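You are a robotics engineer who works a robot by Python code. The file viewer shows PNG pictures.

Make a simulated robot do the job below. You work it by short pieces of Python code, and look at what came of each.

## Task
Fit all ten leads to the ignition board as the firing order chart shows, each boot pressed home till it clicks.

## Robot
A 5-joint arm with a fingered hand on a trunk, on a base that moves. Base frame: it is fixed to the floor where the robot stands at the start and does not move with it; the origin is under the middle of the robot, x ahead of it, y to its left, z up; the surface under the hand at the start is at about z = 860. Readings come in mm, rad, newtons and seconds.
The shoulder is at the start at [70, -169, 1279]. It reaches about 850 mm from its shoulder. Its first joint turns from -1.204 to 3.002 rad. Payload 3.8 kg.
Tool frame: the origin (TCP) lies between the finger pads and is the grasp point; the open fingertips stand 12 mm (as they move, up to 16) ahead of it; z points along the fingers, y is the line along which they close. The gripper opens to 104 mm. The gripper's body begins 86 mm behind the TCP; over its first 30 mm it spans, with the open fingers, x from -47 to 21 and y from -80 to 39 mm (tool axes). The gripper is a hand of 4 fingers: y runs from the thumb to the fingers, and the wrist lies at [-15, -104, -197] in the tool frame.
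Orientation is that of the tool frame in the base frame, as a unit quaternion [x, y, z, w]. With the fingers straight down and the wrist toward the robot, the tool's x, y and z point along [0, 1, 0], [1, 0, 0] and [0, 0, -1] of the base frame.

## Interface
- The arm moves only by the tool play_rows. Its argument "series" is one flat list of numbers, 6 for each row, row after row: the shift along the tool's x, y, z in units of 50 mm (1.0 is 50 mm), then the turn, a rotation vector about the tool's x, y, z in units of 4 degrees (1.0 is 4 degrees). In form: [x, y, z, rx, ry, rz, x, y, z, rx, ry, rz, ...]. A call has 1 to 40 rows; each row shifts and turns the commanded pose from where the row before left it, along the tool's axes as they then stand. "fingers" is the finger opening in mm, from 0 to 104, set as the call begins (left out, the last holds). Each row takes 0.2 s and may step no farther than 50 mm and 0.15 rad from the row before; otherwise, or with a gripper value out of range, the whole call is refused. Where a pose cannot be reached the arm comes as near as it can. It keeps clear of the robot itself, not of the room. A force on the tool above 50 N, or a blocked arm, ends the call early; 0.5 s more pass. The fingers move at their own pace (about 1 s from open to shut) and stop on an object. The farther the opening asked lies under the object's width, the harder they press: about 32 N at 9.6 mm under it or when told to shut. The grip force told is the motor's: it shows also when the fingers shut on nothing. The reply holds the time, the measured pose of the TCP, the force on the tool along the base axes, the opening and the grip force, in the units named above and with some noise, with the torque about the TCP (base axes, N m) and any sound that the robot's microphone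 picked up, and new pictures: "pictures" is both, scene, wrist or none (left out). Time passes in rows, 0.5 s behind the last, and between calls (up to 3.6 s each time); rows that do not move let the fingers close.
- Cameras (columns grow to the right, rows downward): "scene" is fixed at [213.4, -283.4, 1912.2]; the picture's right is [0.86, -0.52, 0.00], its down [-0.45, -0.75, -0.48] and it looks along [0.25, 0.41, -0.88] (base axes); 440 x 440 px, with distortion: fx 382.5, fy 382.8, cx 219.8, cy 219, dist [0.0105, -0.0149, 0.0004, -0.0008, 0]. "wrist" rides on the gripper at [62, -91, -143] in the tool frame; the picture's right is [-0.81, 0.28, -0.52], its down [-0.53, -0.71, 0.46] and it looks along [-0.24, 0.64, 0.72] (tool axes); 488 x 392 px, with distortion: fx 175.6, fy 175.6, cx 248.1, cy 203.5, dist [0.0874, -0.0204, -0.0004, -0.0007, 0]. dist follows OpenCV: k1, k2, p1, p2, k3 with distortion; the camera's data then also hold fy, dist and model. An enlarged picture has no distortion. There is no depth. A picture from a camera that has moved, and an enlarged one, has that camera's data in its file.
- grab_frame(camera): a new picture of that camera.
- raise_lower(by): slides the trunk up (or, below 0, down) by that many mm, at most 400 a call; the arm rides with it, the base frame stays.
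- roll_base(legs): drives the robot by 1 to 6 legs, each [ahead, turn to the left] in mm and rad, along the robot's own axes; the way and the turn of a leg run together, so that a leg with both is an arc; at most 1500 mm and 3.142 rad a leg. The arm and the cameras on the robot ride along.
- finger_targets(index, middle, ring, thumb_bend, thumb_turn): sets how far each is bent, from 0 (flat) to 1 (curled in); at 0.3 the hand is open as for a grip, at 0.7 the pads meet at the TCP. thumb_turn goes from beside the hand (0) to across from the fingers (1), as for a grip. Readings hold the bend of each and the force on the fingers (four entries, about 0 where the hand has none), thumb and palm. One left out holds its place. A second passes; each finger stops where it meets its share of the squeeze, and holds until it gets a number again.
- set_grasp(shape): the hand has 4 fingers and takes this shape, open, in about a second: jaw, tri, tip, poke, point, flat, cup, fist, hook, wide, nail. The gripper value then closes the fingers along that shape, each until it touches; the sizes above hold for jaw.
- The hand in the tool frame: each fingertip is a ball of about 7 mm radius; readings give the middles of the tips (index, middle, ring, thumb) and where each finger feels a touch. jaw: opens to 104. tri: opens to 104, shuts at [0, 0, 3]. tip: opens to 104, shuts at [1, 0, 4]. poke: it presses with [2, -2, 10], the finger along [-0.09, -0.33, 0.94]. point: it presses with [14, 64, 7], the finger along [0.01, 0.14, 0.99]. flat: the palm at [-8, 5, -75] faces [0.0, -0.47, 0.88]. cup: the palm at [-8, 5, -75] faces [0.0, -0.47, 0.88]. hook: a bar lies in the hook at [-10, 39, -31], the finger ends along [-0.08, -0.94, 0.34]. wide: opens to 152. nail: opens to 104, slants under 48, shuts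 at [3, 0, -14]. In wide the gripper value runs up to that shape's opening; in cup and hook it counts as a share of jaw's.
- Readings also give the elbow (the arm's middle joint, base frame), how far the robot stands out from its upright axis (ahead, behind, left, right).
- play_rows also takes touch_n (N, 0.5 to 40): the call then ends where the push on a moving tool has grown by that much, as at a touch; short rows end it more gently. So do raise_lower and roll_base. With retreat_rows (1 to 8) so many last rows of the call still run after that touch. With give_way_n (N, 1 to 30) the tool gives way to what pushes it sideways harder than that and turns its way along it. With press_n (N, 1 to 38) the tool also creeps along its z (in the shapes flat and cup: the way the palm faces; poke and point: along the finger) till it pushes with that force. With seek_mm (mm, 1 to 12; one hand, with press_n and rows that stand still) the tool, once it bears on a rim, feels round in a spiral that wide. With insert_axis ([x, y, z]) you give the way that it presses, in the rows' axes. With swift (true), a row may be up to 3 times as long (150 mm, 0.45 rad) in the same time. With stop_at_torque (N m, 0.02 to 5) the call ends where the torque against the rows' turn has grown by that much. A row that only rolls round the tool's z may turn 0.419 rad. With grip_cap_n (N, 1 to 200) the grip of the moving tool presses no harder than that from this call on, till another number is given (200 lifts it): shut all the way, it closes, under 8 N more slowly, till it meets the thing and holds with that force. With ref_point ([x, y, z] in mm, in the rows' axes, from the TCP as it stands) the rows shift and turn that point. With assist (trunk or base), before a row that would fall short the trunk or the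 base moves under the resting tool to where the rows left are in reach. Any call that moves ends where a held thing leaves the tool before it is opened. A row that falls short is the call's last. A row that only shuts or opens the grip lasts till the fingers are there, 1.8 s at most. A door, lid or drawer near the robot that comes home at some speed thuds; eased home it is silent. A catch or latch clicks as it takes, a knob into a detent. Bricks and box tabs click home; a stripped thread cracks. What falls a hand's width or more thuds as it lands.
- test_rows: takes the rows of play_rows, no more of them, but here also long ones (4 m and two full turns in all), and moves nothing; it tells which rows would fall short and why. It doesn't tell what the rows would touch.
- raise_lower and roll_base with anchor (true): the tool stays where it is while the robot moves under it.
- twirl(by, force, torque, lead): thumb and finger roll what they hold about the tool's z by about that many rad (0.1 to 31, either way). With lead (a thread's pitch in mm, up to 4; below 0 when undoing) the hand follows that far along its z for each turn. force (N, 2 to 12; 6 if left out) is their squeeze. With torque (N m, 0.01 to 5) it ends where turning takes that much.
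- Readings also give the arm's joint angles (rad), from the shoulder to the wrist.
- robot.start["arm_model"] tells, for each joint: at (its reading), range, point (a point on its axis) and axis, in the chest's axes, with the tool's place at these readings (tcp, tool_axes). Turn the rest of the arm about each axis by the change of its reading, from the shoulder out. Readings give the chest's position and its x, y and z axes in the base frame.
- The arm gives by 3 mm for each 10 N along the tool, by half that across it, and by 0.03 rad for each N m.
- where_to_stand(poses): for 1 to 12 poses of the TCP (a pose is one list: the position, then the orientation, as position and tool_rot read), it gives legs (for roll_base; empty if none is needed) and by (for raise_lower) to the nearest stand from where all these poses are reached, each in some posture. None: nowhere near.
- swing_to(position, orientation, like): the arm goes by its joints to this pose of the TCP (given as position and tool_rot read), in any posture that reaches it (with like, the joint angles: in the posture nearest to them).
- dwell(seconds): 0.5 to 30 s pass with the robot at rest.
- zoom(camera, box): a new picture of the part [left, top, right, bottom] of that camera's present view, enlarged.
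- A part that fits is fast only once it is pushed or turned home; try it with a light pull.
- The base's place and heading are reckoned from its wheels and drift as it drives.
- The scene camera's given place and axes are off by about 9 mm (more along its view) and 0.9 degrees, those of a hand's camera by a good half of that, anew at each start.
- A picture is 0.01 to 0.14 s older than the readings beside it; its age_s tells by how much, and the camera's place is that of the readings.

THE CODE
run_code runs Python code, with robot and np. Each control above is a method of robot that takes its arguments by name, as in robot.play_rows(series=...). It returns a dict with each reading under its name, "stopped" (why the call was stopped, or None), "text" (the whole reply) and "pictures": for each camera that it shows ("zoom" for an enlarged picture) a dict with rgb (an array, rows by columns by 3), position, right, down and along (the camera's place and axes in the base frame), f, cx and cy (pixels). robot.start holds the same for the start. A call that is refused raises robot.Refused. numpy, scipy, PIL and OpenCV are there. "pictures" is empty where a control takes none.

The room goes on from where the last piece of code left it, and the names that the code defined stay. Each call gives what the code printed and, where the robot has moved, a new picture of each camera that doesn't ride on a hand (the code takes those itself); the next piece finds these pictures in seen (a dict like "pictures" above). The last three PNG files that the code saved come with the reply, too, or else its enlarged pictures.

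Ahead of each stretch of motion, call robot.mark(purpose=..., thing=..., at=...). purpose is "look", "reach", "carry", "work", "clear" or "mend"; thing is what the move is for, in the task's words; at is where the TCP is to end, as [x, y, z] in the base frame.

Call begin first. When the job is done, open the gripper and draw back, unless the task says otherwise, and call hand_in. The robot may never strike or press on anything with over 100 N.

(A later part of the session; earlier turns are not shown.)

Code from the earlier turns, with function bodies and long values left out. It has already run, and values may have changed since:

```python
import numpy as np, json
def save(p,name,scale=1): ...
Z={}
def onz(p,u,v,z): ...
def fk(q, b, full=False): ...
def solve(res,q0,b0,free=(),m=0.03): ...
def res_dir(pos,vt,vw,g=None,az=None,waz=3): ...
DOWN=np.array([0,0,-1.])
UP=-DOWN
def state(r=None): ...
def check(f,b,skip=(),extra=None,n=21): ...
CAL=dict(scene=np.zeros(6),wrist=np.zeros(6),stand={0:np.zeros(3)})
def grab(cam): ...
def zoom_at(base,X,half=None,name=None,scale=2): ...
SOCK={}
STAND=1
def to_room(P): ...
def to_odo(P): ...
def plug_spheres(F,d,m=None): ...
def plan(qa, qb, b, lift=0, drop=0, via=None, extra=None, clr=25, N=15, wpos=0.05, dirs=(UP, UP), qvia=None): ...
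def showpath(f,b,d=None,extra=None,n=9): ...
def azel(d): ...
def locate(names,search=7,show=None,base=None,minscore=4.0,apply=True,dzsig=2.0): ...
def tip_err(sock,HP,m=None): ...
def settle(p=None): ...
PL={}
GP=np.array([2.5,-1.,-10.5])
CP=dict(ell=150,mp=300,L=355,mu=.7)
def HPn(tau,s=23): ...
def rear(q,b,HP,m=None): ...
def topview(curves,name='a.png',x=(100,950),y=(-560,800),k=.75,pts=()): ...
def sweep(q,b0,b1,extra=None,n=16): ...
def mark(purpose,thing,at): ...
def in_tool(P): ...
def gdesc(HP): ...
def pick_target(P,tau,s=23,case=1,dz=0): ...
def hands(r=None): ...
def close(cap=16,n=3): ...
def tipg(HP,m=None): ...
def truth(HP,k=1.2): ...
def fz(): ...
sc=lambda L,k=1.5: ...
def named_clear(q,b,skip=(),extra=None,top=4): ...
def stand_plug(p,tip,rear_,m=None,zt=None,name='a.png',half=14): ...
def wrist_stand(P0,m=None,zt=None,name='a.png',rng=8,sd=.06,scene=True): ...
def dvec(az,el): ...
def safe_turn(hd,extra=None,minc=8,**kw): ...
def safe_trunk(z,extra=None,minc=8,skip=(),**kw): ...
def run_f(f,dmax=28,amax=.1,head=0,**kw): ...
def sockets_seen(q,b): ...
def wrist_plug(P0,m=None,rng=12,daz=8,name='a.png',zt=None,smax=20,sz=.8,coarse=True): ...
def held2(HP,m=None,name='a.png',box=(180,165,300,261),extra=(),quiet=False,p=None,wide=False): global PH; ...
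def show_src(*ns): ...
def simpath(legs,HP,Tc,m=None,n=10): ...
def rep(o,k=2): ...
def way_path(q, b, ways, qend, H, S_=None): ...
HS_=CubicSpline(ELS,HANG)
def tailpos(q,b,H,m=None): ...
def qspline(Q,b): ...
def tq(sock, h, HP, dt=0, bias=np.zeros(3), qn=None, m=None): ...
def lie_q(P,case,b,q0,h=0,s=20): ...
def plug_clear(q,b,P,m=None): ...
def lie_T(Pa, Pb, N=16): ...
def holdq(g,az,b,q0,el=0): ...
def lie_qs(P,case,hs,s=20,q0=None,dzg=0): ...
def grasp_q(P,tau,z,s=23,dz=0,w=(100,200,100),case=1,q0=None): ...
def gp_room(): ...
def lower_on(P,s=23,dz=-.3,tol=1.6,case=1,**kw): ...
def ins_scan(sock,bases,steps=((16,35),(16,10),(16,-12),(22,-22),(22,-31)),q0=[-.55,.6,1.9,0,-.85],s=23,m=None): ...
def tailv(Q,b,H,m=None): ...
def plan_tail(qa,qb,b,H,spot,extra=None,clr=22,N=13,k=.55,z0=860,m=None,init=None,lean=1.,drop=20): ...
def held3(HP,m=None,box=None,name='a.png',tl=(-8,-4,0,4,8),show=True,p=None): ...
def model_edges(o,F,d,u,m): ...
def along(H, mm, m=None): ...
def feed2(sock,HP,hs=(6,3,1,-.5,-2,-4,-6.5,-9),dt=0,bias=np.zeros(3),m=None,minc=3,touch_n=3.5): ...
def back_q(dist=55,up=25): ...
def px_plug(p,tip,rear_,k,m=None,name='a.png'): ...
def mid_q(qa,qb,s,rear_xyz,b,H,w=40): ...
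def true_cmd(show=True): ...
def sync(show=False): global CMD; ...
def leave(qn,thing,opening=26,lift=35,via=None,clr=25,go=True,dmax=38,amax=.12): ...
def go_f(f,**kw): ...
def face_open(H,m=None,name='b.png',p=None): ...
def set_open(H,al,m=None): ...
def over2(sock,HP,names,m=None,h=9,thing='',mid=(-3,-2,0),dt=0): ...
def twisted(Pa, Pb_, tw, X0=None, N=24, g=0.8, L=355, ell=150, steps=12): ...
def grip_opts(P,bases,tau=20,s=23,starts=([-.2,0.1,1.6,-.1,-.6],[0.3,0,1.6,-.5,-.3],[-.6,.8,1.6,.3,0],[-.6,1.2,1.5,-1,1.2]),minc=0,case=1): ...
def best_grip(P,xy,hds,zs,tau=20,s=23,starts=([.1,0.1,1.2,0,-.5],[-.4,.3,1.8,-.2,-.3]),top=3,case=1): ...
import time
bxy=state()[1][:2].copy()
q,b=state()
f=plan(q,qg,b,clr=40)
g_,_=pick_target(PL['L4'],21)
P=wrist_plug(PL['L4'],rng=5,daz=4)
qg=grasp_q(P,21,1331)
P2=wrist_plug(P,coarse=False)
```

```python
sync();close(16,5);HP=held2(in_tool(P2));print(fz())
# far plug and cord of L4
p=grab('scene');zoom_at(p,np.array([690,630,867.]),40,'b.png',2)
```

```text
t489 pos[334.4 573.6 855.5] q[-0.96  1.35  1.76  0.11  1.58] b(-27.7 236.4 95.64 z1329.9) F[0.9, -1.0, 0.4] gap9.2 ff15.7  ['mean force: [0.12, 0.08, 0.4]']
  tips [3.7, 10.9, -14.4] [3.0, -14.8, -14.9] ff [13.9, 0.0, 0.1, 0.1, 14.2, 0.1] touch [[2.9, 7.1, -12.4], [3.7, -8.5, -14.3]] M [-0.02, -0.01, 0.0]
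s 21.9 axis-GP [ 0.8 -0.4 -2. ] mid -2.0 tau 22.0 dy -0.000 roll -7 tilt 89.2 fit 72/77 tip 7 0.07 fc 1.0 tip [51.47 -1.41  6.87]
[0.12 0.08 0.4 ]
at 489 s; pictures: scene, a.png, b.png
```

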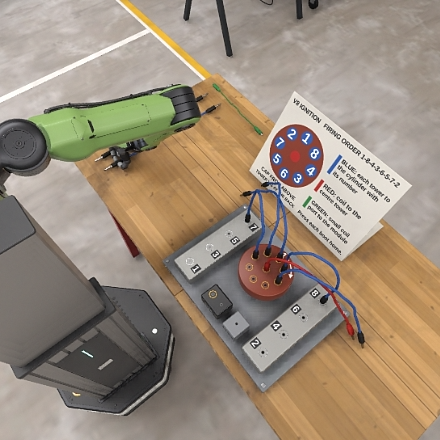

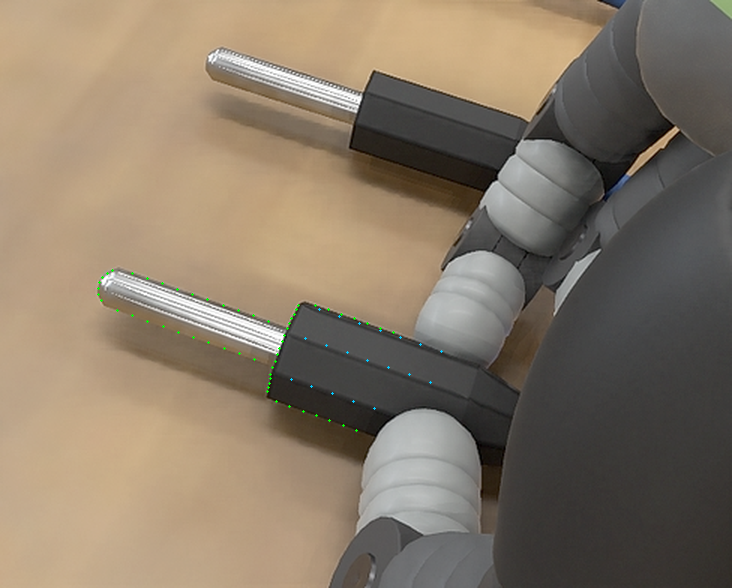

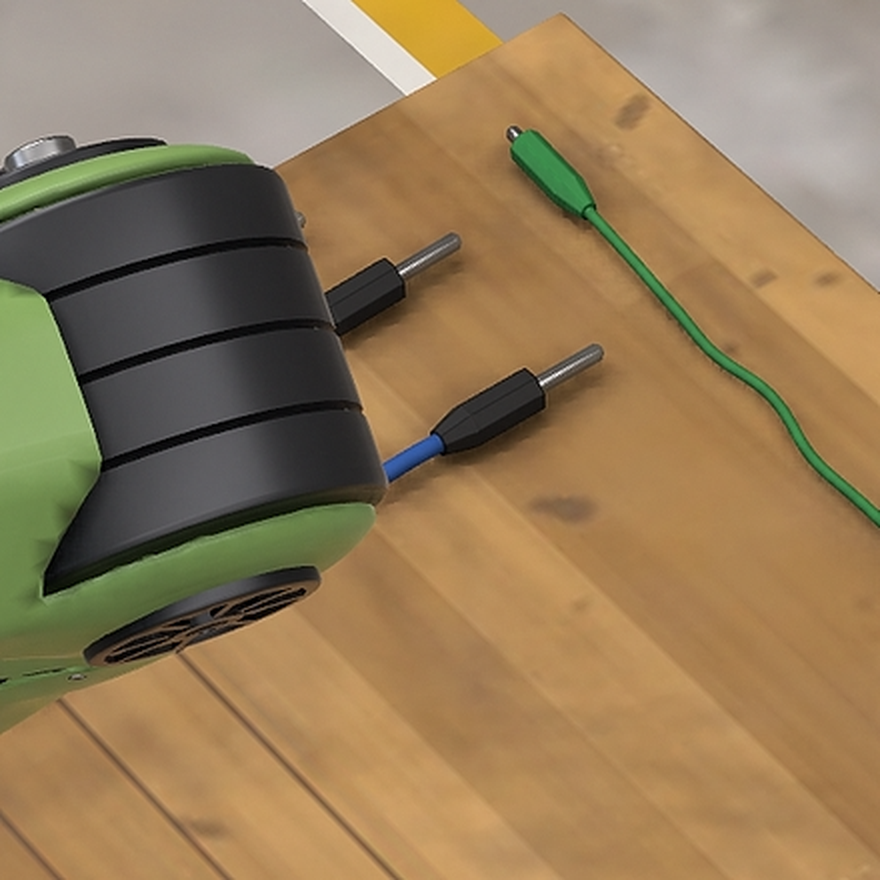

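```python
pz_=Z['b.png'];PL['L4f']=px_plug(pz_,(600,352),(440,445),2)
print([(e,np.round(HS_(e))) for e in(-30,0,20,40,60,75,85)],CP)
show_src('rear','lie_T')
q,b=state();Tc=lie_T(P2,PL['L4f']);b1=b.copy();b1[3]=1475
b2=b1.copy();b2[2]=np.radians(19)
Hs=HPn(14,22)
qin=solve(res_dir(to_odo(SOCK['t5'])+[0,0,35],Hs[1],DOWN,g=tipg(Hs)),[-.5,.66,1.53,.29,-.73],b2)[0];print(qin,to_room(rear(qin,b2,Hs)[0]))
for g in([400,80,1080],[400,80,1130],[380,80,1080],[360,80,1060],[400,120,1130],[370,120,1100]):
    for el in(-90,-70):
        qq,_,e=solve(res_dir(to_odo(np.array(g,float)),Hs[1],dvec(-70,el),g=GP),qin,b2,m=.1);print(g,el,qq,'%.1f'%e,np.round(azel(fk(qq,b2)[1][:,2])),tailpos(qq,b2,Hs).round())
```

```text
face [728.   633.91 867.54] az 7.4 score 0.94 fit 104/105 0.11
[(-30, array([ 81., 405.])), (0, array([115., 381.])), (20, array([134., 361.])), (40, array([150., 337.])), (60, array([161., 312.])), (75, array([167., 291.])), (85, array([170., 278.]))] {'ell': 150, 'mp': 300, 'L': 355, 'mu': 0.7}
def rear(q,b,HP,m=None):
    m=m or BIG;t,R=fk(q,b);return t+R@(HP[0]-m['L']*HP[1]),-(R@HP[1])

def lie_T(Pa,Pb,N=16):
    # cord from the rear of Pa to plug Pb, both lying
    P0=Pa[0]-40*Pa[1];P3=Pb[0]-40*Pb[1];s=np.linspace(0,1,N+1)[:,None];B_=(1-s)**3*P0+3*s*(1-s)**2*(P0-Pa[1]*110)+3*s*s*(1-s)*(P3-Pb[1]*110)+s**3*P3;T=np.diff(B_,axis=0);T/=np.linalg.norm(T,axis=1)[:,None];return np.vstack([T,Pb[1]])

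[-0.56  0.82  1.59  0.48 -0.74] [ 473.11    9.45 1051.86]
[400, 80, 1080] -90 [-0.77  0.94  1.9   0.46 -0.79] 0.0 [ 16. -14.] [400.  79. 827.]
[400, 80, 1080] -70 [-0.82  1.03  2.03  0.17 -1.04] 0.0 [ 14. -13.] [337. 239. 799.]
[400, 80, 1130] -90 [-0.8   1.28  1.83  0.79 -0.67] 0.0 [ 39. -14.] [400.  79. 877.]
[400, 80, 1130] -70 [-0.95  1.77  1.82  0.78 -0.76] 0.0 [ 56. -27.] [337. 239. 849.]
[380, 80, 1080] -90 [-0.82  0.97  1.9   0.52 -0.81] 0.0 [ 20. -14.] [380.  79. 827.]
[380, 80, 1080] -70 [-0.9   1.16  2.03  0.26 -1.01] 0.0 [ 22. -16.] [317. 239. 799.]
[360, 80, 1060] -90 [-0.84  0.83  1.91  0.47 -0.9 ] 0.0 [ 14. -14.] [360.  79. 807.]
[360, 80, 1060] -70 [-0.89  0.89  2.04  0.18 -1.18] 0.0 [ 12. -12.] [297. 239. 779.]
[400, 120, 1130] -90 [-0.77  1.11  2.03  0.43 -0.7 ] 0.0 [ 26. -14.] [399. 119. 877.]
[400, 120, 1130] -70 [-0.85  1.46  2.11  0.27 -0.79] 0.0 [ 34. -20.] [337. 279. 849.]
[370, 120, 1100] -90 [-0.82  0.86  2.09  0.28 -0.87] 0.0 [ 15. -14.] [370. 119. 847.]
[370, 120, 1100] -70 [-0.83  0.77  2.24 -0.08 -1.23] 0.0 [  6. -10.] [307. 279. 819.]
at 489 s; pictures: a.png
```

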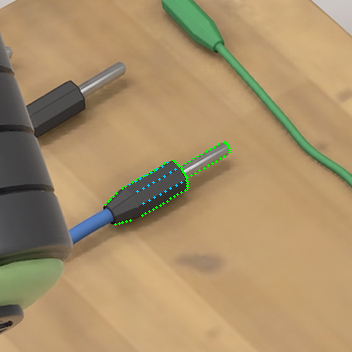

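```python
Hs=(HP[0],HP[1],HP[2]);Hs=HPn(16,22)
def optA(g,el,azc=-70,hd=19,n=8):
    b2=b1.copy();b2[2]=np.radians(hd)
    qin=solve(res_dir(to_odo(SOCK['t5'])+[0,0,35],Hs[1],DOWN,g=tipg(Hs)),[-.5,.66,1.53,.29,-.73],b2)[0]
    qA=solve(res_dir(to_odo(np.array(g,float)),Hs[1],dvec(azc,el),g=GP),qin,b2,m=.1)[0]
    f1=qspline([q,qA],b1);f2=qspline([qA,qin],b2)
    o=simpath([('b',q,b,b1),('q',f1,b1),('b',qA,b1,b2),('q',f2,b2)],Hs,Tc,n=n)
    X=o[-1][0];print(g,el,qA,'tail',X[-1].round(),'az %.0f'%azel(X[-1]-SOCK['t5'])[0]);return o,qA,qin
t_=time.time()
o1,qA1,_=optA([395,90,1105],-80);rep(o1,2);print(time.time()-t_)
cv_=[(X,(0,0,255)) for X,T in o1[::2]]+[(np.array([X[-1] for X,T in o1]),(255,0,0))]
LL=[(np.array([PL[n][0]+30*PL[n][1],PL[n][0]-435*PL[n][1]]),(0,0,0)) for n in('L5','L6')]
topview(cv_+LL)
```

```text
[395, 90, 1105] -80 [-0.85  1.27  1.97  0.45 -0.78] tail [339. 261. 861.] az 118
   rear [333. 580. 864.] tail [754. 631. 866.] [7. 2.] top 866
   rear [333. 580. 900.] tail [751. 630. 866.] [7. 2.] top 900
   rear [333. 580. 936.] tail [746. 630. 865.] [ 7. -1.] top 936
   rear [333. 580. 972.] tail [736. 629. 862.] [ 7. -4.] top 972
   rear [ 333.  580. 1009.] tail [723. 627. 861.] [ 7. -8.] top 1009
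   rear [ 303.  590. 1023.] tail [678. 628. 860.] [ -4. -14.] top 1024
   rear [ 270.  604. 1046.] tail [608. 648. 860.] [-12. -26.] top 1058
   rear [ 234.  617. 1080.] tail [499. 700. 861.] [-11. -46.] top 1109
   rear [ 196.  622. 1123.] tail [ 29. 599. 838.] [-173.  -84.] top 1156
   rear [ 311.  523. 1123.] tail [145. 555. 838.] [169. -84.] top 1156
   rear [ 387.  392. 1123.] tail [215. 480. 846.] [155. -78.] top 1156
   rear [ 416.  243. 1123.] tail [264. 401. 862.] [136. -72.] top 1159
   rear [ 394.   93. 1123.] tail [320. 299. 862.] [108. -72.] top 1159
   rear [ 422.   67. 1110.] tail [327. 284. 862.] [114. -68.] top 1148
   rear [ 444.   44. 1094.] tail [333. 272. 862.] [117. -63.] top 1135
   rear [ 461.   24. 1075.] tail [337. 265. 862.] [118. -58.] top 1118
   rear [ 473.    9. 1052.] tail [339. 261. 861.] [118. -54.] top 1101
   rear [ 473.    9. 1052.] tail [339. 261. 861.] [118. -54.] top 1101
0.9385366439819336
at 489 s; pictures: a.png
```

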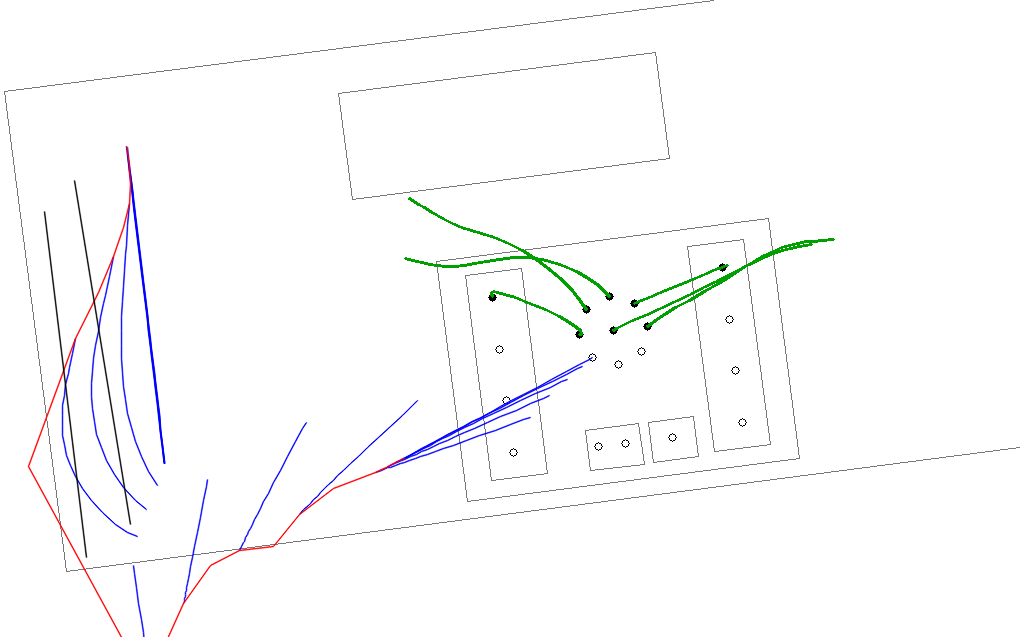

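```python
def optB(g,el,hm,azc=-70,hd=19,n=8,H=None):
    H=H or Hs
    b2=b1.copy();b2[2]=np.radians(hd);bm=b1.copy();bm[2]=np.radians(hm)
    qin=solve(res_dir(to_odo(SOCK['t5'])+[0,0,35],H[1],DOWN,g=tipg(H)),[-.5,.66,1.53,.29,-.73],b2)[0]
    qA=solve(res_dir(to_odo(np.array(g,float)),H[1],dvec(azc,el),g=GP),qin,b2,m=.1)[0]
    f1=qspline([q,qA],b1);f2=qspline([qA,qin],b2)
    o=simpath([('b',q,b,b1),('b',q,b1,bm),('q',f1,bm),('b',qA,bm,b2),('q',f2,b2)],H,Tc,n=n)
    X=o[-1][0];TP=np.array([X[-1] for X,T in o]);print(g,el,hm,qA,'tail',X[-1].round(),'az %.0f'%azel(X[-1]-SOCK['t5'])[0],'edge %.0f'%(TP[:,0]-(277-.13*TP[:,1])).min(),'after arm',TP[3*n].round(),'after turn',TP[4*n].round());return o,qA,qin
R_={}
for hm in(70,60,50,40):
    for g,el in(([395,90,1105],-80),([410,80,1090],-80),([400,80,1070],-75),([410,90,1110],-88)):
        R_[(hm,g[2])]=optB(g,el,hm)
```

```text
[395, 90, 1105] -80 70 [-0.85  1.27  1.97  0.45 -0.78] tail [349. 266. 861.] az 116 edge 74 after arm [369. 658. 862.] after turn [335. 304. 862.]
[410, 80, 1090] -80 70 [-0.8   1.1   1.97  0.33 -0.82] tail [377. 283. 862.] az 109 edge 132 after arm [512. 627. 863.] after turn [368. 322. 862.]
[400, 80, 1070] -75 70 [-0.79  0.9   2.02  0.15 -1.01] tail [385. 286. 862.] az 108 edge 138 after arm [520. 626. 862.] after turn [369. 361. 862.]
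[410, 90, 1110] -88 70 [-0.78  1.15  1.93  0.49 -0.69] tail [367. 266. 861.] az 112 edge 57 after arm [252. 635. 862.] after turn [365. 273. 863.]
[395, 90, 1105] -80 60 [-0.85  1.27  1.97  0.45 -0.78] tail [354. 268. 861.] az 115 edge 104 after arm [432. 586. 862.] after turn [341. 305. 862.]
[410, 80, 1090] -80 60 [-0.8   1.1   1.97  0.33 -0.82] tail [387. 286. 862.] az 107 edge 144 after arm [543. 561. 862.] after turn [380. 323. 862.]
[400, 80, 1070] -75 60 [-0.79  0.9   2.02  0.15 -1.01] tail [401. 290. 862.] az 104 edge 158 after arm [554. 563. 862.] after turn [392. 362. 862.]
[410, 90, 1110] -88 60 [-0.78  1.15  1.93  0.49 -0.69] tail [370. 267. 861.] az 112 edge 115 after arm [330. 585. 862.] after turn [368. 274. 863.]
[395, 90, 1105] -80 50 [-0.85  1.27  1.97  0.45 -0.78] tail [362. 272. 861.] az 113 edge 115 after arm [481. 504. 862.] after turn [353. 308. 862.]
[410, 80, 1090] -80 50 [-0.8   1.1   1.97  0.33 -0.82] tail [406. 291. 862.] az 103 edge 166 after arm [571. 482. 862.] after turn [403. 324. 862.]
[400, 80, 1070] -75 50 [-0.79  0.9   2.02  0.15 -1.01] tail [426. 296. 862.] az 99 edge 188 after arm [587. 483. 862.] after turn [427. 359. 862.]
[410, 90, 1110] -88 50 [-0.78  1.15  1.93  0.49 -0.69] tail [375. 268. 861.] az 111 edge 133 after arm [397. 518. 862.] after turn [374. 275. 863.]
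[395, 90, 1105] -80 40 [-0.85  1.27  1.97  0.45 -0.78] tail [380. 278. 861.] az 109 edge 137 after arm [515. 416. 862.] after turn [376. 310. 862.]
[410, 80, 1090] -80 40 [-0.8   1.1   1.97  0.33 -0.82] tail [442. 297. 862.] az 96 edge 203 after arm [593. 392. 862.] after turn [445. 319. 862.]
[400, 80, 1070] -75 40 [-0.79  0.9   2.02  0.15 -1.01] tail [473. 299. 862.] az 90 edge 235 after arm [612. 390. 862.] after turn [482. 343. 862.]
[410, 90, 1110] -88 40 [-0.78  1.15  1.93  0.49 -0.69] tail [388. 271. 861.] az 108 edge 147 after arm [449. 437. 862.] after turn [388. 277. 863.]
at 489 s; pictures: none, as the robot has not moved
```

```python
o2,qA,qin=optB([388,90,1108],-80,54);rep(o2,3)
cv_=[(X,(0,0,255)) for X,T in o2[::2]]+[(np.array([X[-1] for X,T in o2]),(255,0,0))];topview(cv_+LL)
bm=b1.copy();bm[2]=np.radians(54);b2=b1.copy();b2[2]=np.radians(19);EX=plug_spheres(HP[0],HP[1])
f1=qspline([q,qA],bm);print([named_clear(f1(s),bm,(),EX,1) for s in np.linspace(0,1,9)]);print(check(f1,bm,(),EX))
print([named_clear(qA,bm+(b2-bm)*s,(),EX,1) for s in np.linspace(0,1,7)]);print(sweep(q,b1,bm,EX),sweep(qA,bm,b2,EX))
```

```text
[388, 90, 1108] -80 54 [-0.87  1.33  1.96  0.52 -0.78] tail [349. 264. 861.] az 116 edge 98 after arm [432. 538. 862.] after turn [336. 300. 862.]
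   rear [333. 580. 864.] tail [754. 631. 866.] [7. 2.] top 866
   rear [333. 580. 918.] tail [749. 630. 866.] [7. 2.] top 918
   rear [333. 580. 972.] tail [736. 629. 862.] [ 7. -4.] top 972
   rear [ 363.  545. 1009.] tail [730. 640. 864.] [24. -0.] top 1009
   rear [ 432.  425. 1009.] tail [724. 653. 862.] [53. -7.] top 1009
   rear [ 466.  291. 1009.] tail [687. 553. 862.] [72. -5.] top 1009
   rear [ 454.  272. 1024.] tail [678. 505. 861.] [78. -7.] top 1026
   rear [ 428.  320. 1064.] tail [682. 509. 858.] [ 49. -48.] top 1090
   rear [ 390.  363. 1126.] tail [432. 538. 862.] [ 21. -73.] top 1164
   rear [ 408.  262. 1126.] tail [337. 460. 862.] [ 94. -74.] top 1162
   rear [ 403.  159. 1126.] tail [333. 361. 862.] [102. -74.] top 1161
   rear [ 403.   80. 1120.] tail [338. 293. 862.] [104. -71.] top 1156
   rear [ 443.   42. 1097.] tail [344. 273. 862.] [113. -64.] top 1137
   rear [ 467.   15. 1065.] tail [348. 265. 861.] [116. -57.] top 1111
   rear [ 473.    9. 1052.] tail [349. 264. 861.] [116. -55.] top 1102
[[(57, 'fore', 'cordL7')], [(63, 'fore', 'cordL7')], [(70, 'fore', 'cordL7')], [(77, 'fore', 'cordL7')], [(84, 'fore', 'cordL7')], [(92, 'fore', 'cordL7')], [(99, 'fore', 'cordL7')], [(107, 'fore', 'cordL7')], [(106, 'cam', 'cordL7')]]
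(((56.7, 'fore', 'cordL7'), np.float64(0.0)), np.float64(0.2))
[[(106, 'cam', 'cordL7')], [(94, 'cam', 'cordL7')], [(86, 'cam', 'cordL7')], [(92, 'cam', 'cordL7')], [(111, 'cam', 'cordL7')], [(104, 'tip', 'cordL7')], [(105, 'tip', 'cordL7')]]
((56.7, 'fore', 'cordL7'), np.float64(1.0)) ((85.6, 'cam', 'cordL7'), np.float64(0.33))
at 489 s; pictures: a.png
```

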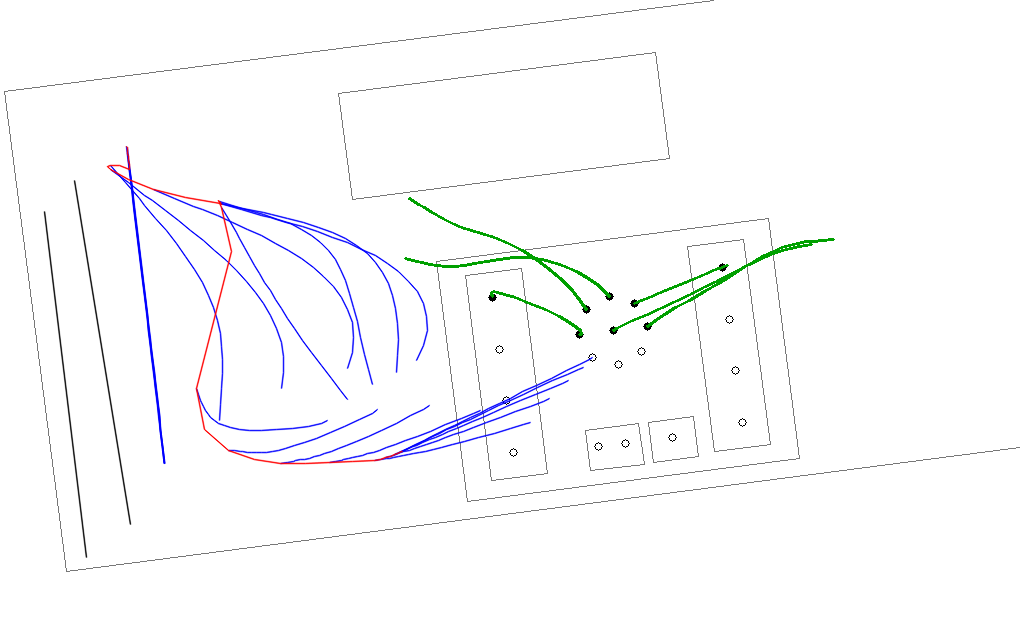

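```python
mark('carry','blue lead to tower 5',to_odo(SOCK['t5'])+[0,0,70])
sync();safe_trunk(1475,EX);hands()
safe_turn(60,EX);hands();sync()
H1=held2(HP,wide=True)
```

```text
trunk (14, 'plug', 'table')
t491 pos[337.8 574.5 999.2] q[-0.96  1.35  1.75  0.11  1.58] b(-26.5 237.1 95.64 z1472.8) F[-0.1, -0.3, 0.1] gap9.1 ff16.0  
  tips [3.3, 11.4, -12.8] [3.0, -14.8, -14.9] ff [13.9, 0.0, 0.0, 0.0, 13.6, 0.0] touch [[3.1, 6.4, -12.5], [3.1, -8.6, -13.4]] M [0.0, 0.01, 0.02]
turn (137, 'tip', 'bankL') (73.1, 'fore', 'cordL7')
t494 pos[465.1 302.8 999.4] q[-0.96  1.35  1.76  0.1   1.57] b(-27.1 236.0 60.32 z1476.6) F[0.4, -0.6, -0.2] gap9.0 ff16.2  
  tips [3.3, 11.4, -12.8] [3.0, -14.8, -14.9] ff [13.9, 0.1, 0.1, 0.1, 13.5, 0.0] touch [[2.8, 7.3, -12.0], [3.0, -8.8, -13.9]] M [0.04, 0.02, 0.0]
s 21.9 axis-GP [ 0.5 -0.1 -1.6] mid -1.7 tau 19.3 dy -0.021 roll -7 tilt 91.5 fit 75/80 tip 7 0.07 fc 1.0 tip [52.05 -2.21  5.13]
at 494 s; pictures: scene, a.png
```

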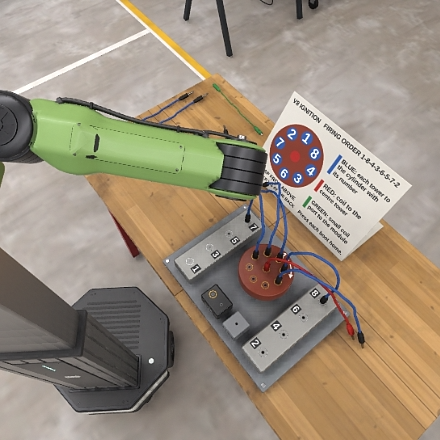

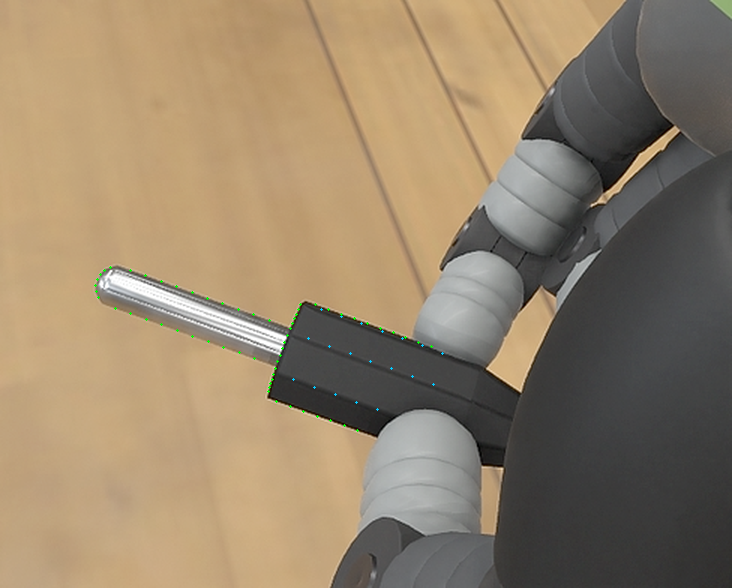

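```python
q,b=state();f1=qspline([q,qA],b);print(check(f1,b,(),EX))
go_f(f1,dmax=30,amax=.1);hands()
p=grab('scene');zoom_at(p,np.array([480,470,900.]),70,'b.png',2)
H1=held2(H1,wide=True)
```

```text
(((77.6, 'fore', 'cordL7'), np.float64(0.0)), np.float64(0.2))
t499 pos[ 395.3  412.6 1108.7] q[-0.87  1.33  1.96  0.52 -0.77] b(-27.1 235.9 60.34 z1477.1) F[-0.2, -0.5, -0.9] gap8.7 ff16.5  
   rows 26 err [ 1.1  1.7 -0.6] [-0.2  0.   0. ]
  tips [3.3, 11.4, -12.8] [3.0, -14.8, -14.9] ff [13.9, 0.1, 0.0, 0.1, 13.7, 0.1] touch [[3.1, 7.2, -12.0], [3.2, -9.2, -14.7]] M [-0.04, -0.03, 0.01]
s 22.6 axis-GP [ 0.3  0.  -1.4] mid -1.7 tau 13.2 dy 0.003 roll -9 tilt 10.8 fit 77/77 tip 7 0.07 fc 1.0 tip [54.05 -0.81  0.12]
at 500 s; pictures: scene, b.png, a.png
```

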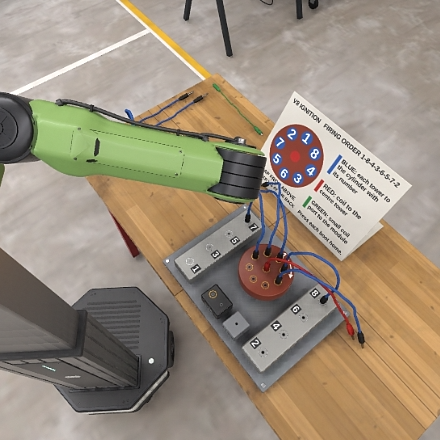

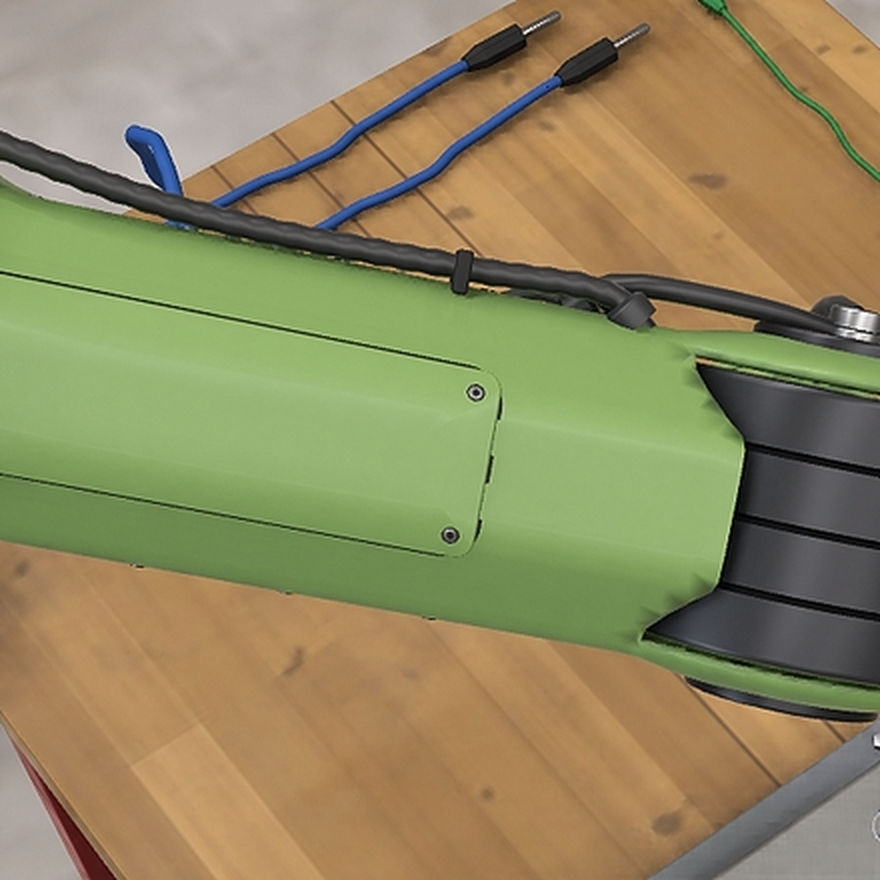

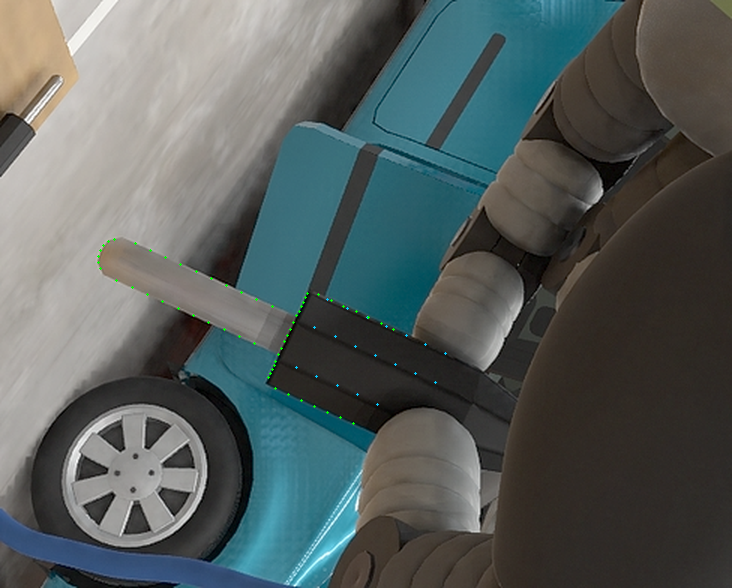

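```python
w=grab('wrist');save(w,'a.png',2)
```

```text
at 500 s; pictures: a.png
```

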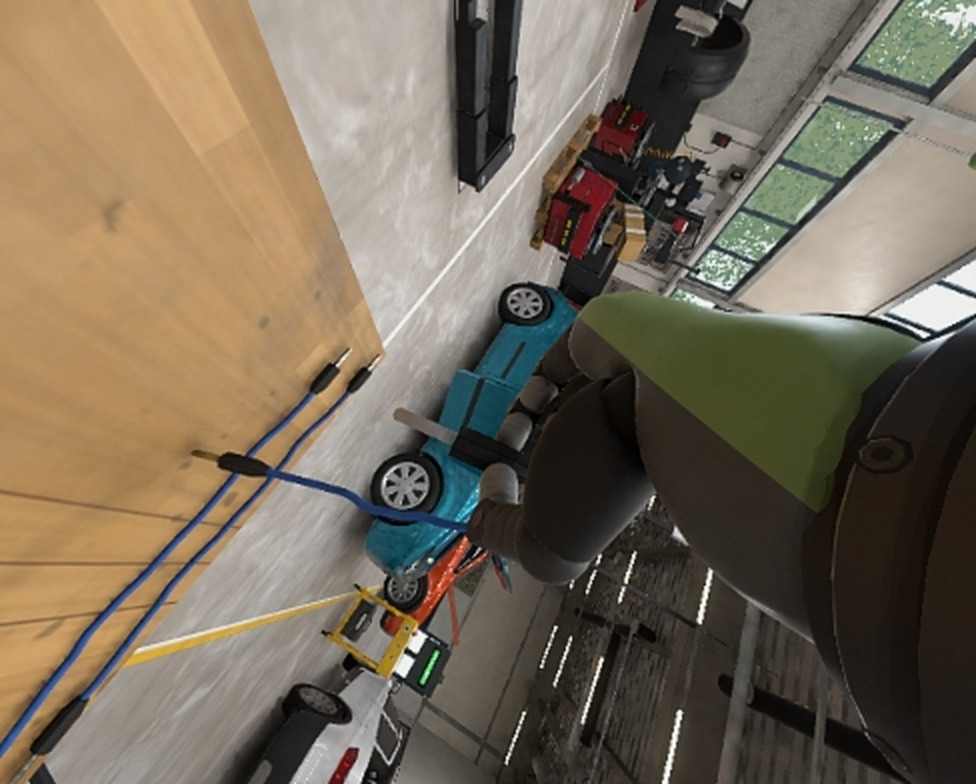

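```python
print(onz(w,*sc((194,454),2),862))
safe_turn(19,EX);hands();sync()
p=grab('scene');zoom_at(p,np.array([400,230,900.]),70,'b.png',2)
w=grab('wrist');save(w,'a.png',2);print(sockets_seen(*state()))
```

```text
[430.5  593.06 862.  ]
turn (133, 'plug', 'boott7') (84.4, 'cam', 'cordL7')
t502 pos[ 404.3   84.4 1107.2] q[-0.87  1.33  1.95  0.52 -0.78] b(-27.0 237.3 18.31 z1473.9) F[-0.2, -0.2, 0.1] gap8.7 ff16.2  
  tips [3.3, 11.4, -12.8] [3.0, -14.8, -14.9] ff [13.9, 0.0, 0.0, 0.1, 13.9, 0.0] touch [[1.8, 5.8, -11.3], [2.9, -8.7, -13.4]] M [-0.02, 0.03, 0.01]
['c1', 'c3', 'c5']
at 502 s; pictures: scene, b.png, a.png
```

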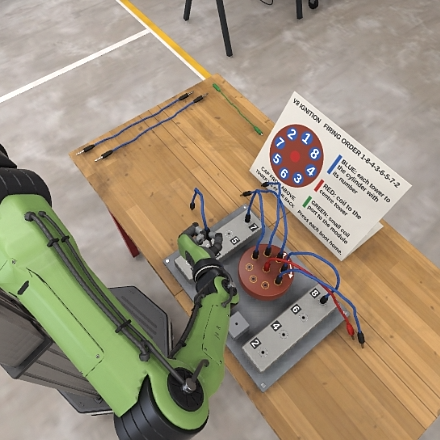

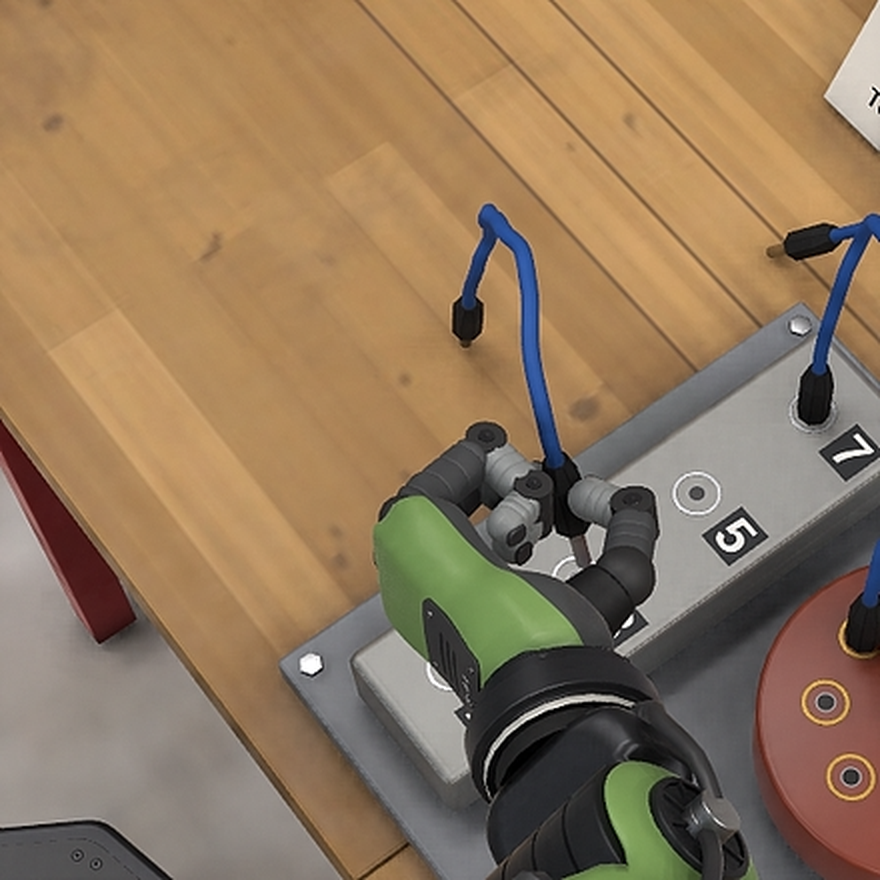

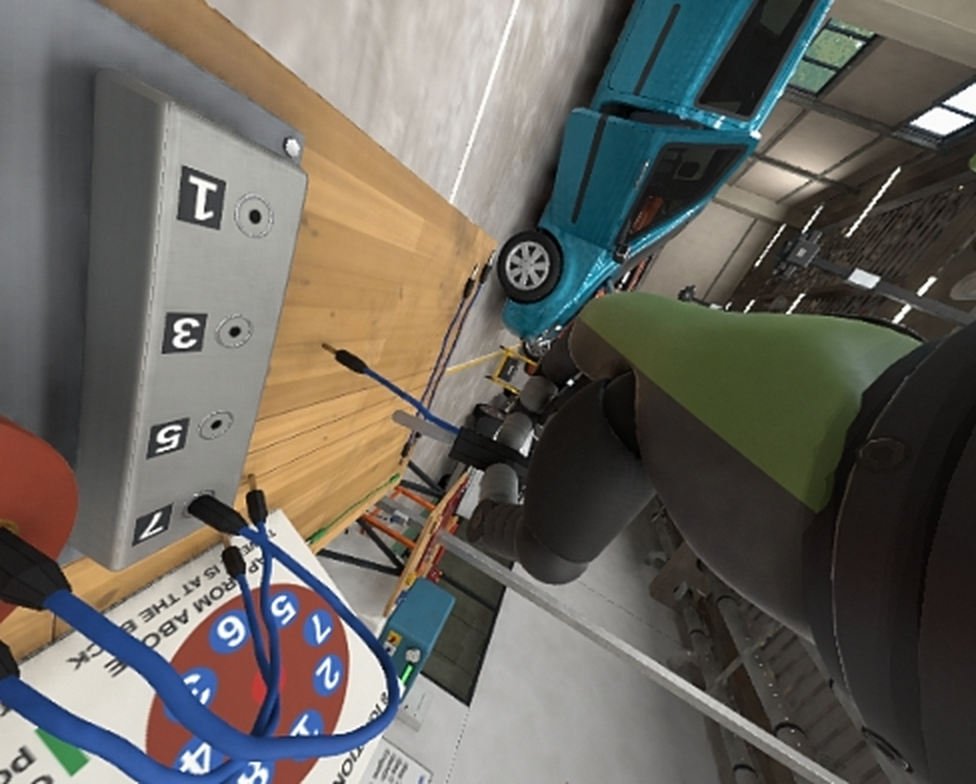

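```python
locate(['c1','c3','c5'],search=12);locate(['c1','c3','c5'],search=4)
print(onz(Z['b.png'],*sc((466,345),2),862),onz(w,*sc((324,346),2),862),CAL['stand'][STAND],to_room(np.r_[state()[1][:2],0]))
H1=held2(H1,wide=True)
```

```text
locate: shift [ 2.53  1.15 -0.03] turn -0.02 {'c1': 0.01, 'c3': 0.02, 'c5': 0.01}
locate: shift [ 0.    0.05 -0.03] turn -0.01 {'c1': 0.02, 'c3': 0.03, 'c5': 0.01}
[444.47 290.57 862.  ] [445.88 292.8  862.  ] [-3.2  -1.96  0.03 -0.94] [-36.66 234.52  -0.94]
s 22.6 axis-GP [ 0.2 -0.  -0.9] mid -1.7 tau 13.4 dy -0.013 roll -9 tilt 11.5 fit 74/77 tip 7 0.08 fc 0.9 tip [53.87 -1.71  0.77]
at 502 s; pictures: a.png
```

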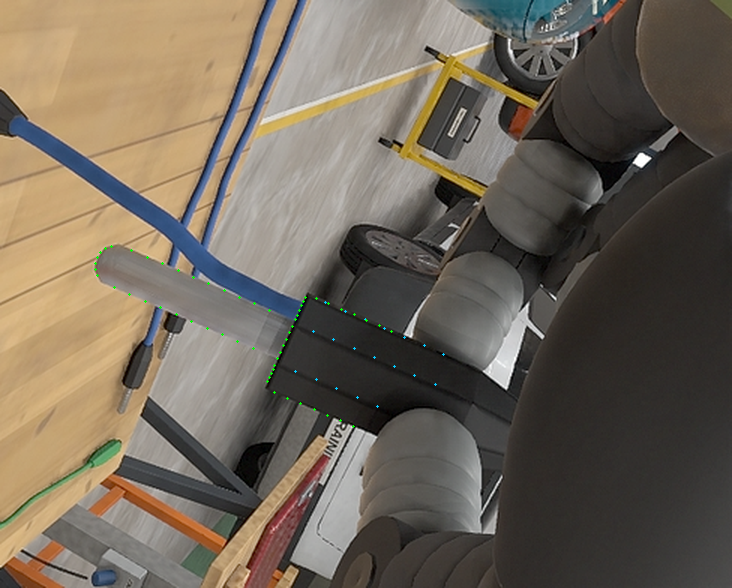

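```python
Pt=stand_plug(Z['b.png'],sc((466,345),2),sc((468,298),2));Pw=wrist_stand(Pt,name='c.png')
for az in(85,95,105,115):
    d_=dvec(az,-55);Ph=(np.array([450,285,863.])-d_*27,d_,np.cross(d_,UP)/np.linalg.norm(np.cross(d_,UP)));print(az)
    o=best_grip(Ph,bxy,(14,18,22,26),(1330,1380,1430,1470),tau=17,top=2,starts=([-.45,-.1,1.7,0,-.83],[.1,0.1,1.2,0,-.5]))
```

```text
face [443.91 284.72 889.24] az 82.9 el -76.2 fit 71/101 0.10
face [444.88 287.9  887.96] az 81.8 el -76.4 fit 91/98 tip 7 0.08 moved [ 0.97  3.18 -1.28]
85
     hd 18 z 1380 [-0.33 -0.13  1.62  0.24 -0.92] z [-13. -26.] sv70 (-7, 'cam', 'table')
     hd 18 z 1430 [-0.26 -0.1   1.37  0.44 -0.9 ] z [-12. -26.] sv64 (-9, 'cam', 'table')
95
     hd 18 z 1380 [-0.32 -0.12  1.7   0.05 -0.88] z [-13. -33.] sv73 (12, 'cam', 'table')
     hd 18 z 1430 [-0.27 -0.09  1.47  0.23 -0.86] z [-13. -32.] sv69 (11, 'cam', 'table')
105
     hd 18 z 1330 [-0.32 -0.13  1.96 -0.33 -0.89] z [-15. -39.] sv76 (25, 'tip', 'table')
     hd 18 z 1380 [-0.3  -0.11  1.77 -0.16 -0.87] z [-14. -39.] sv76 (25, 'tip', 'table')
115
     hd 18 z 1330 [-0.27 -0.12  2.   -0.52 -0.89] z [-16. -44.] sv77 (29, 'tip', 'table')
     hd 18 z 1380 [-0.27 -0.1   1.82 -0.35 -0.87] z [-17. -44.] sv78 (29, 'tip', 'table')
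at 502 s; pictures: a.png, c.png
```

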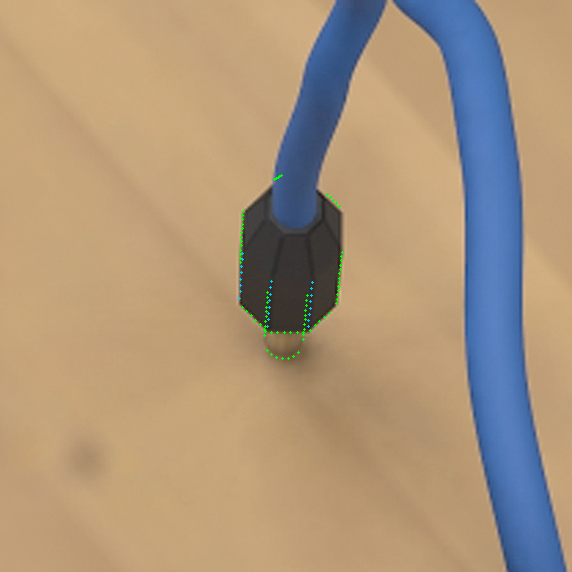

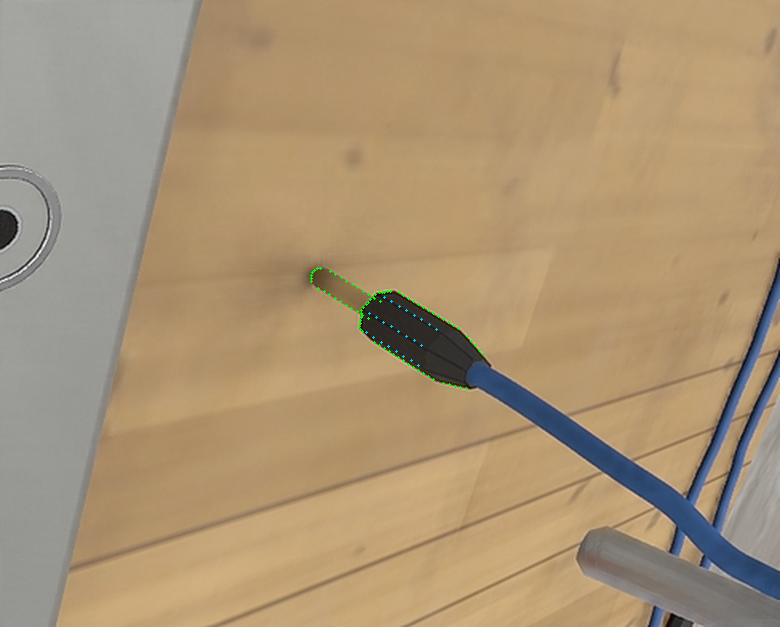

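```python
sync();q,b=state();HP=H1;EX=plug_spheres(HP[0],HP[1]);sock=SOCK['t5']
qh=tq(sock,32,truth(HP),dt=2,qn=qin);print(qh,np.round(azel(fk(qh,b)[1][:,2])),named_clear(qh,b,(),EX,3))
for ta,h in((0,9),(0,-9),(8,-22),(8,-31)):
    qq=tq(sock,h,truth(HP),dt=ta,qn=qh);print(h,qq,np.round(azel(fk(qq,b)[1][:,2])),named_clear(qq,b,(),None,3))
f=way_path(q,b,[([415,50,1092],-40,-76)],qh,HP);showpath(f,b,HP[1],EX,7)
```

```text
[-0.56  0.8   1.61  0.43 -0.73] [ -0. -15.] [(25, 'plug', 'cordL7'), (26, 'plug', 'boott7'), (31, 'plug', 'cap')]
9 [-0.52  0.69  1.54  0.45 -0.82] [ -4. -13.] [(25, 'tip', 'cordL7'), (26, 'tip', 'boott7'), (34, 'tip', 'boottc')]
-9 [-0.48  0.63  1.49  0.45 -0.86] [ -7. -13.] [(19, 'tip', 'boott7'), (22, 'cam', 'coil'), (23, 'cam', 'mod')]
-22 [-0.47  0.62  1.55  0.24 -0.76] [-13. -21.] [(9, 'tip', 'boott7'), (15, 'tip', 'cordL7'), (17, 'thenar', 'cap')]
-31 [-0.45  0.59  1.52  0.25 -0.78] [-14. -21.] [(9, 'tip', 'boott7'), (10, 'thenar', 'cap'), (19, 'tip', 'cordL7')]
[[-0.87  1.33  1.95  0.52 -0.78]
 [-0.79  1.11  1.79  0.63 -0.95]
 [-0.56  0.8   1.61  0.43 -0.73]]
0.00 [ 392.   76. 1109.] [ 0.03 -0.2  -0.98] [-0.87  1.33  1.95  0.52 -0.78] (103.1, 'tip', 'cordL7')
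0.17 [ 404.   58. 1103.] [ 0.12 -0.17 -0.98] [-0.84  1.22  1.87  0.59 -0.88] (91.5, 'tip', 'cordL7')
0.33 [ 414.   41. 1094.] [ 0.18 -0.16 -0.97] [-0.79  1.12  1.8   0.63 -0.95] (80.9, 'plug', 'cordL7')
0.50 [ 427.   27. 1082.] [ 0.18 -0.15 -0.97] [-0.74  1.03  1.74  0.62 -0.95] (64.8, 'plug', 'cordL7')
0.67 [ 442.   15. 1067.] [ 0.13 -0.13 -0.98] [-0.69  0.95  1.69  0.58 -0.91] (51.1, 'plug', 'cordL7')
0.83 [ 458.    6. 1050.] [ 0.05 -0.08 -1.  ] [-0.62  0.87  1.65  0.51 -0.83] (36.9, 'plug', 'boott7')
1.00 [ 473.    0. 1032.] [-0.04 -0.   -1.  ] [-0.56  0.8   1.61  0.43 -0.73] (25.0, 'plug', 'cordL7')
at 502 s; pictures: scene
```

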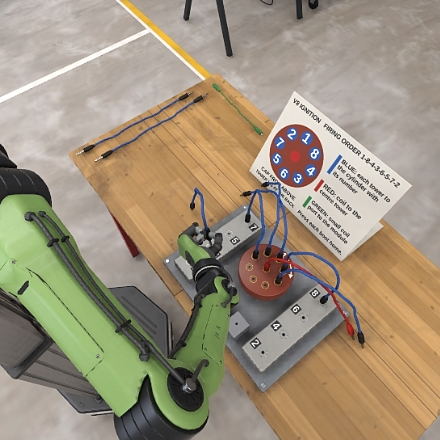

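```python
mark('carry','blue lead to tower 5',fk(qh,b)[0]);run_f(f,dmax=24,amax=.08);hands();sync()
w=grab('wrist');save(w,'c.png',2)
H2=held2(HP,wide=True);H3=held3(H2,tl=(-4,0,4));face_open(H3);print(sockets_seen(*state()))
locate(['t5','t6','t3','c5','c3']);print(tip_err(sock,truth(H3)))
```

```text
t505 pos[ 487.8    1.9 1032.6] q[-0.56  0.8   1.62  0.42 -0.73] b(-27.5 237.0 18.35 z1474.4) F[-0.4, -0.2, 0.1] gap8.6 ff15.6  
   rows 12 err [-0.3  0.8  1.5] [ 0. -0. -0.]
  tips [3.3, 11.4, -12.8] [1.6, -14.1, -14.8] ff [13.8, 0.1, 0.0, 0.0, 14.2, 0.0] touch [[2.3, 6.3, -11.9], [2.7, -9.0, -13.1]] M [-0.01, -0.01, -0.01]
s 22.4 axis-GP [ 0.4 -0.8 -1.6] mid -1.3 tau 15.7 dy -0.025 roll -16 tilt 0.8 fit 67/70 tip 7 0.07 fc 1.0 tip [53.41 -3.1   2.07]
-4 s 22.9 axis-GP [ 0.8 -1.  -2.4] mid -1.3 tau 19.0 dy 0.004 tip [53.33 -1.75  4.32] kinds [(18, 20), (17, 26), (0, 10), (7, 7), (8, 17)] rms 0.076 sc 31.6
0 s 22.5 axis-GP [ 0.4 -0.3 -1.5] mid -1.3 tau 15.8 dy -0.032 tip [53.38 -3.03  2.23] kinds [(19, 20), (15, 26), (0, 10), (7, 7), (17, 17)] rms 0.070 sc 35.5
4 s 22.5 axis-GP [ 0.4 -0.3 -1.5] mid -1.3 tau 15.8 dy -0.032 tip [53.38 -3.03  2.23] kinds [(19, 20), (15, 26), (0, 10), (7, 7), (17, 17)] rms 0.070 sc 35.5
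held s 22.6 axis-GP [ 0.5 -0.6 -1.8] mid -1.3 tau 16.8 dy -0.020 tip [53.37 -2.6   2.93] n 3
face opens -1.8 (model -3.1) shift -0.08 rms 0.135 n 45
['c3', 'c5', 't3', 't6', 't5']
locate: shift [ 0.57 -1.9   1.5 ] turn -0.07 {'t5': 0.02, 't6': 0.05, 't3': 0.04, 'c5': 0.08, 'c3': 0.01}
[ 1.47  0.22 32.76]
at 505 s; pictures: scene, c.png, a.png, b.png
```

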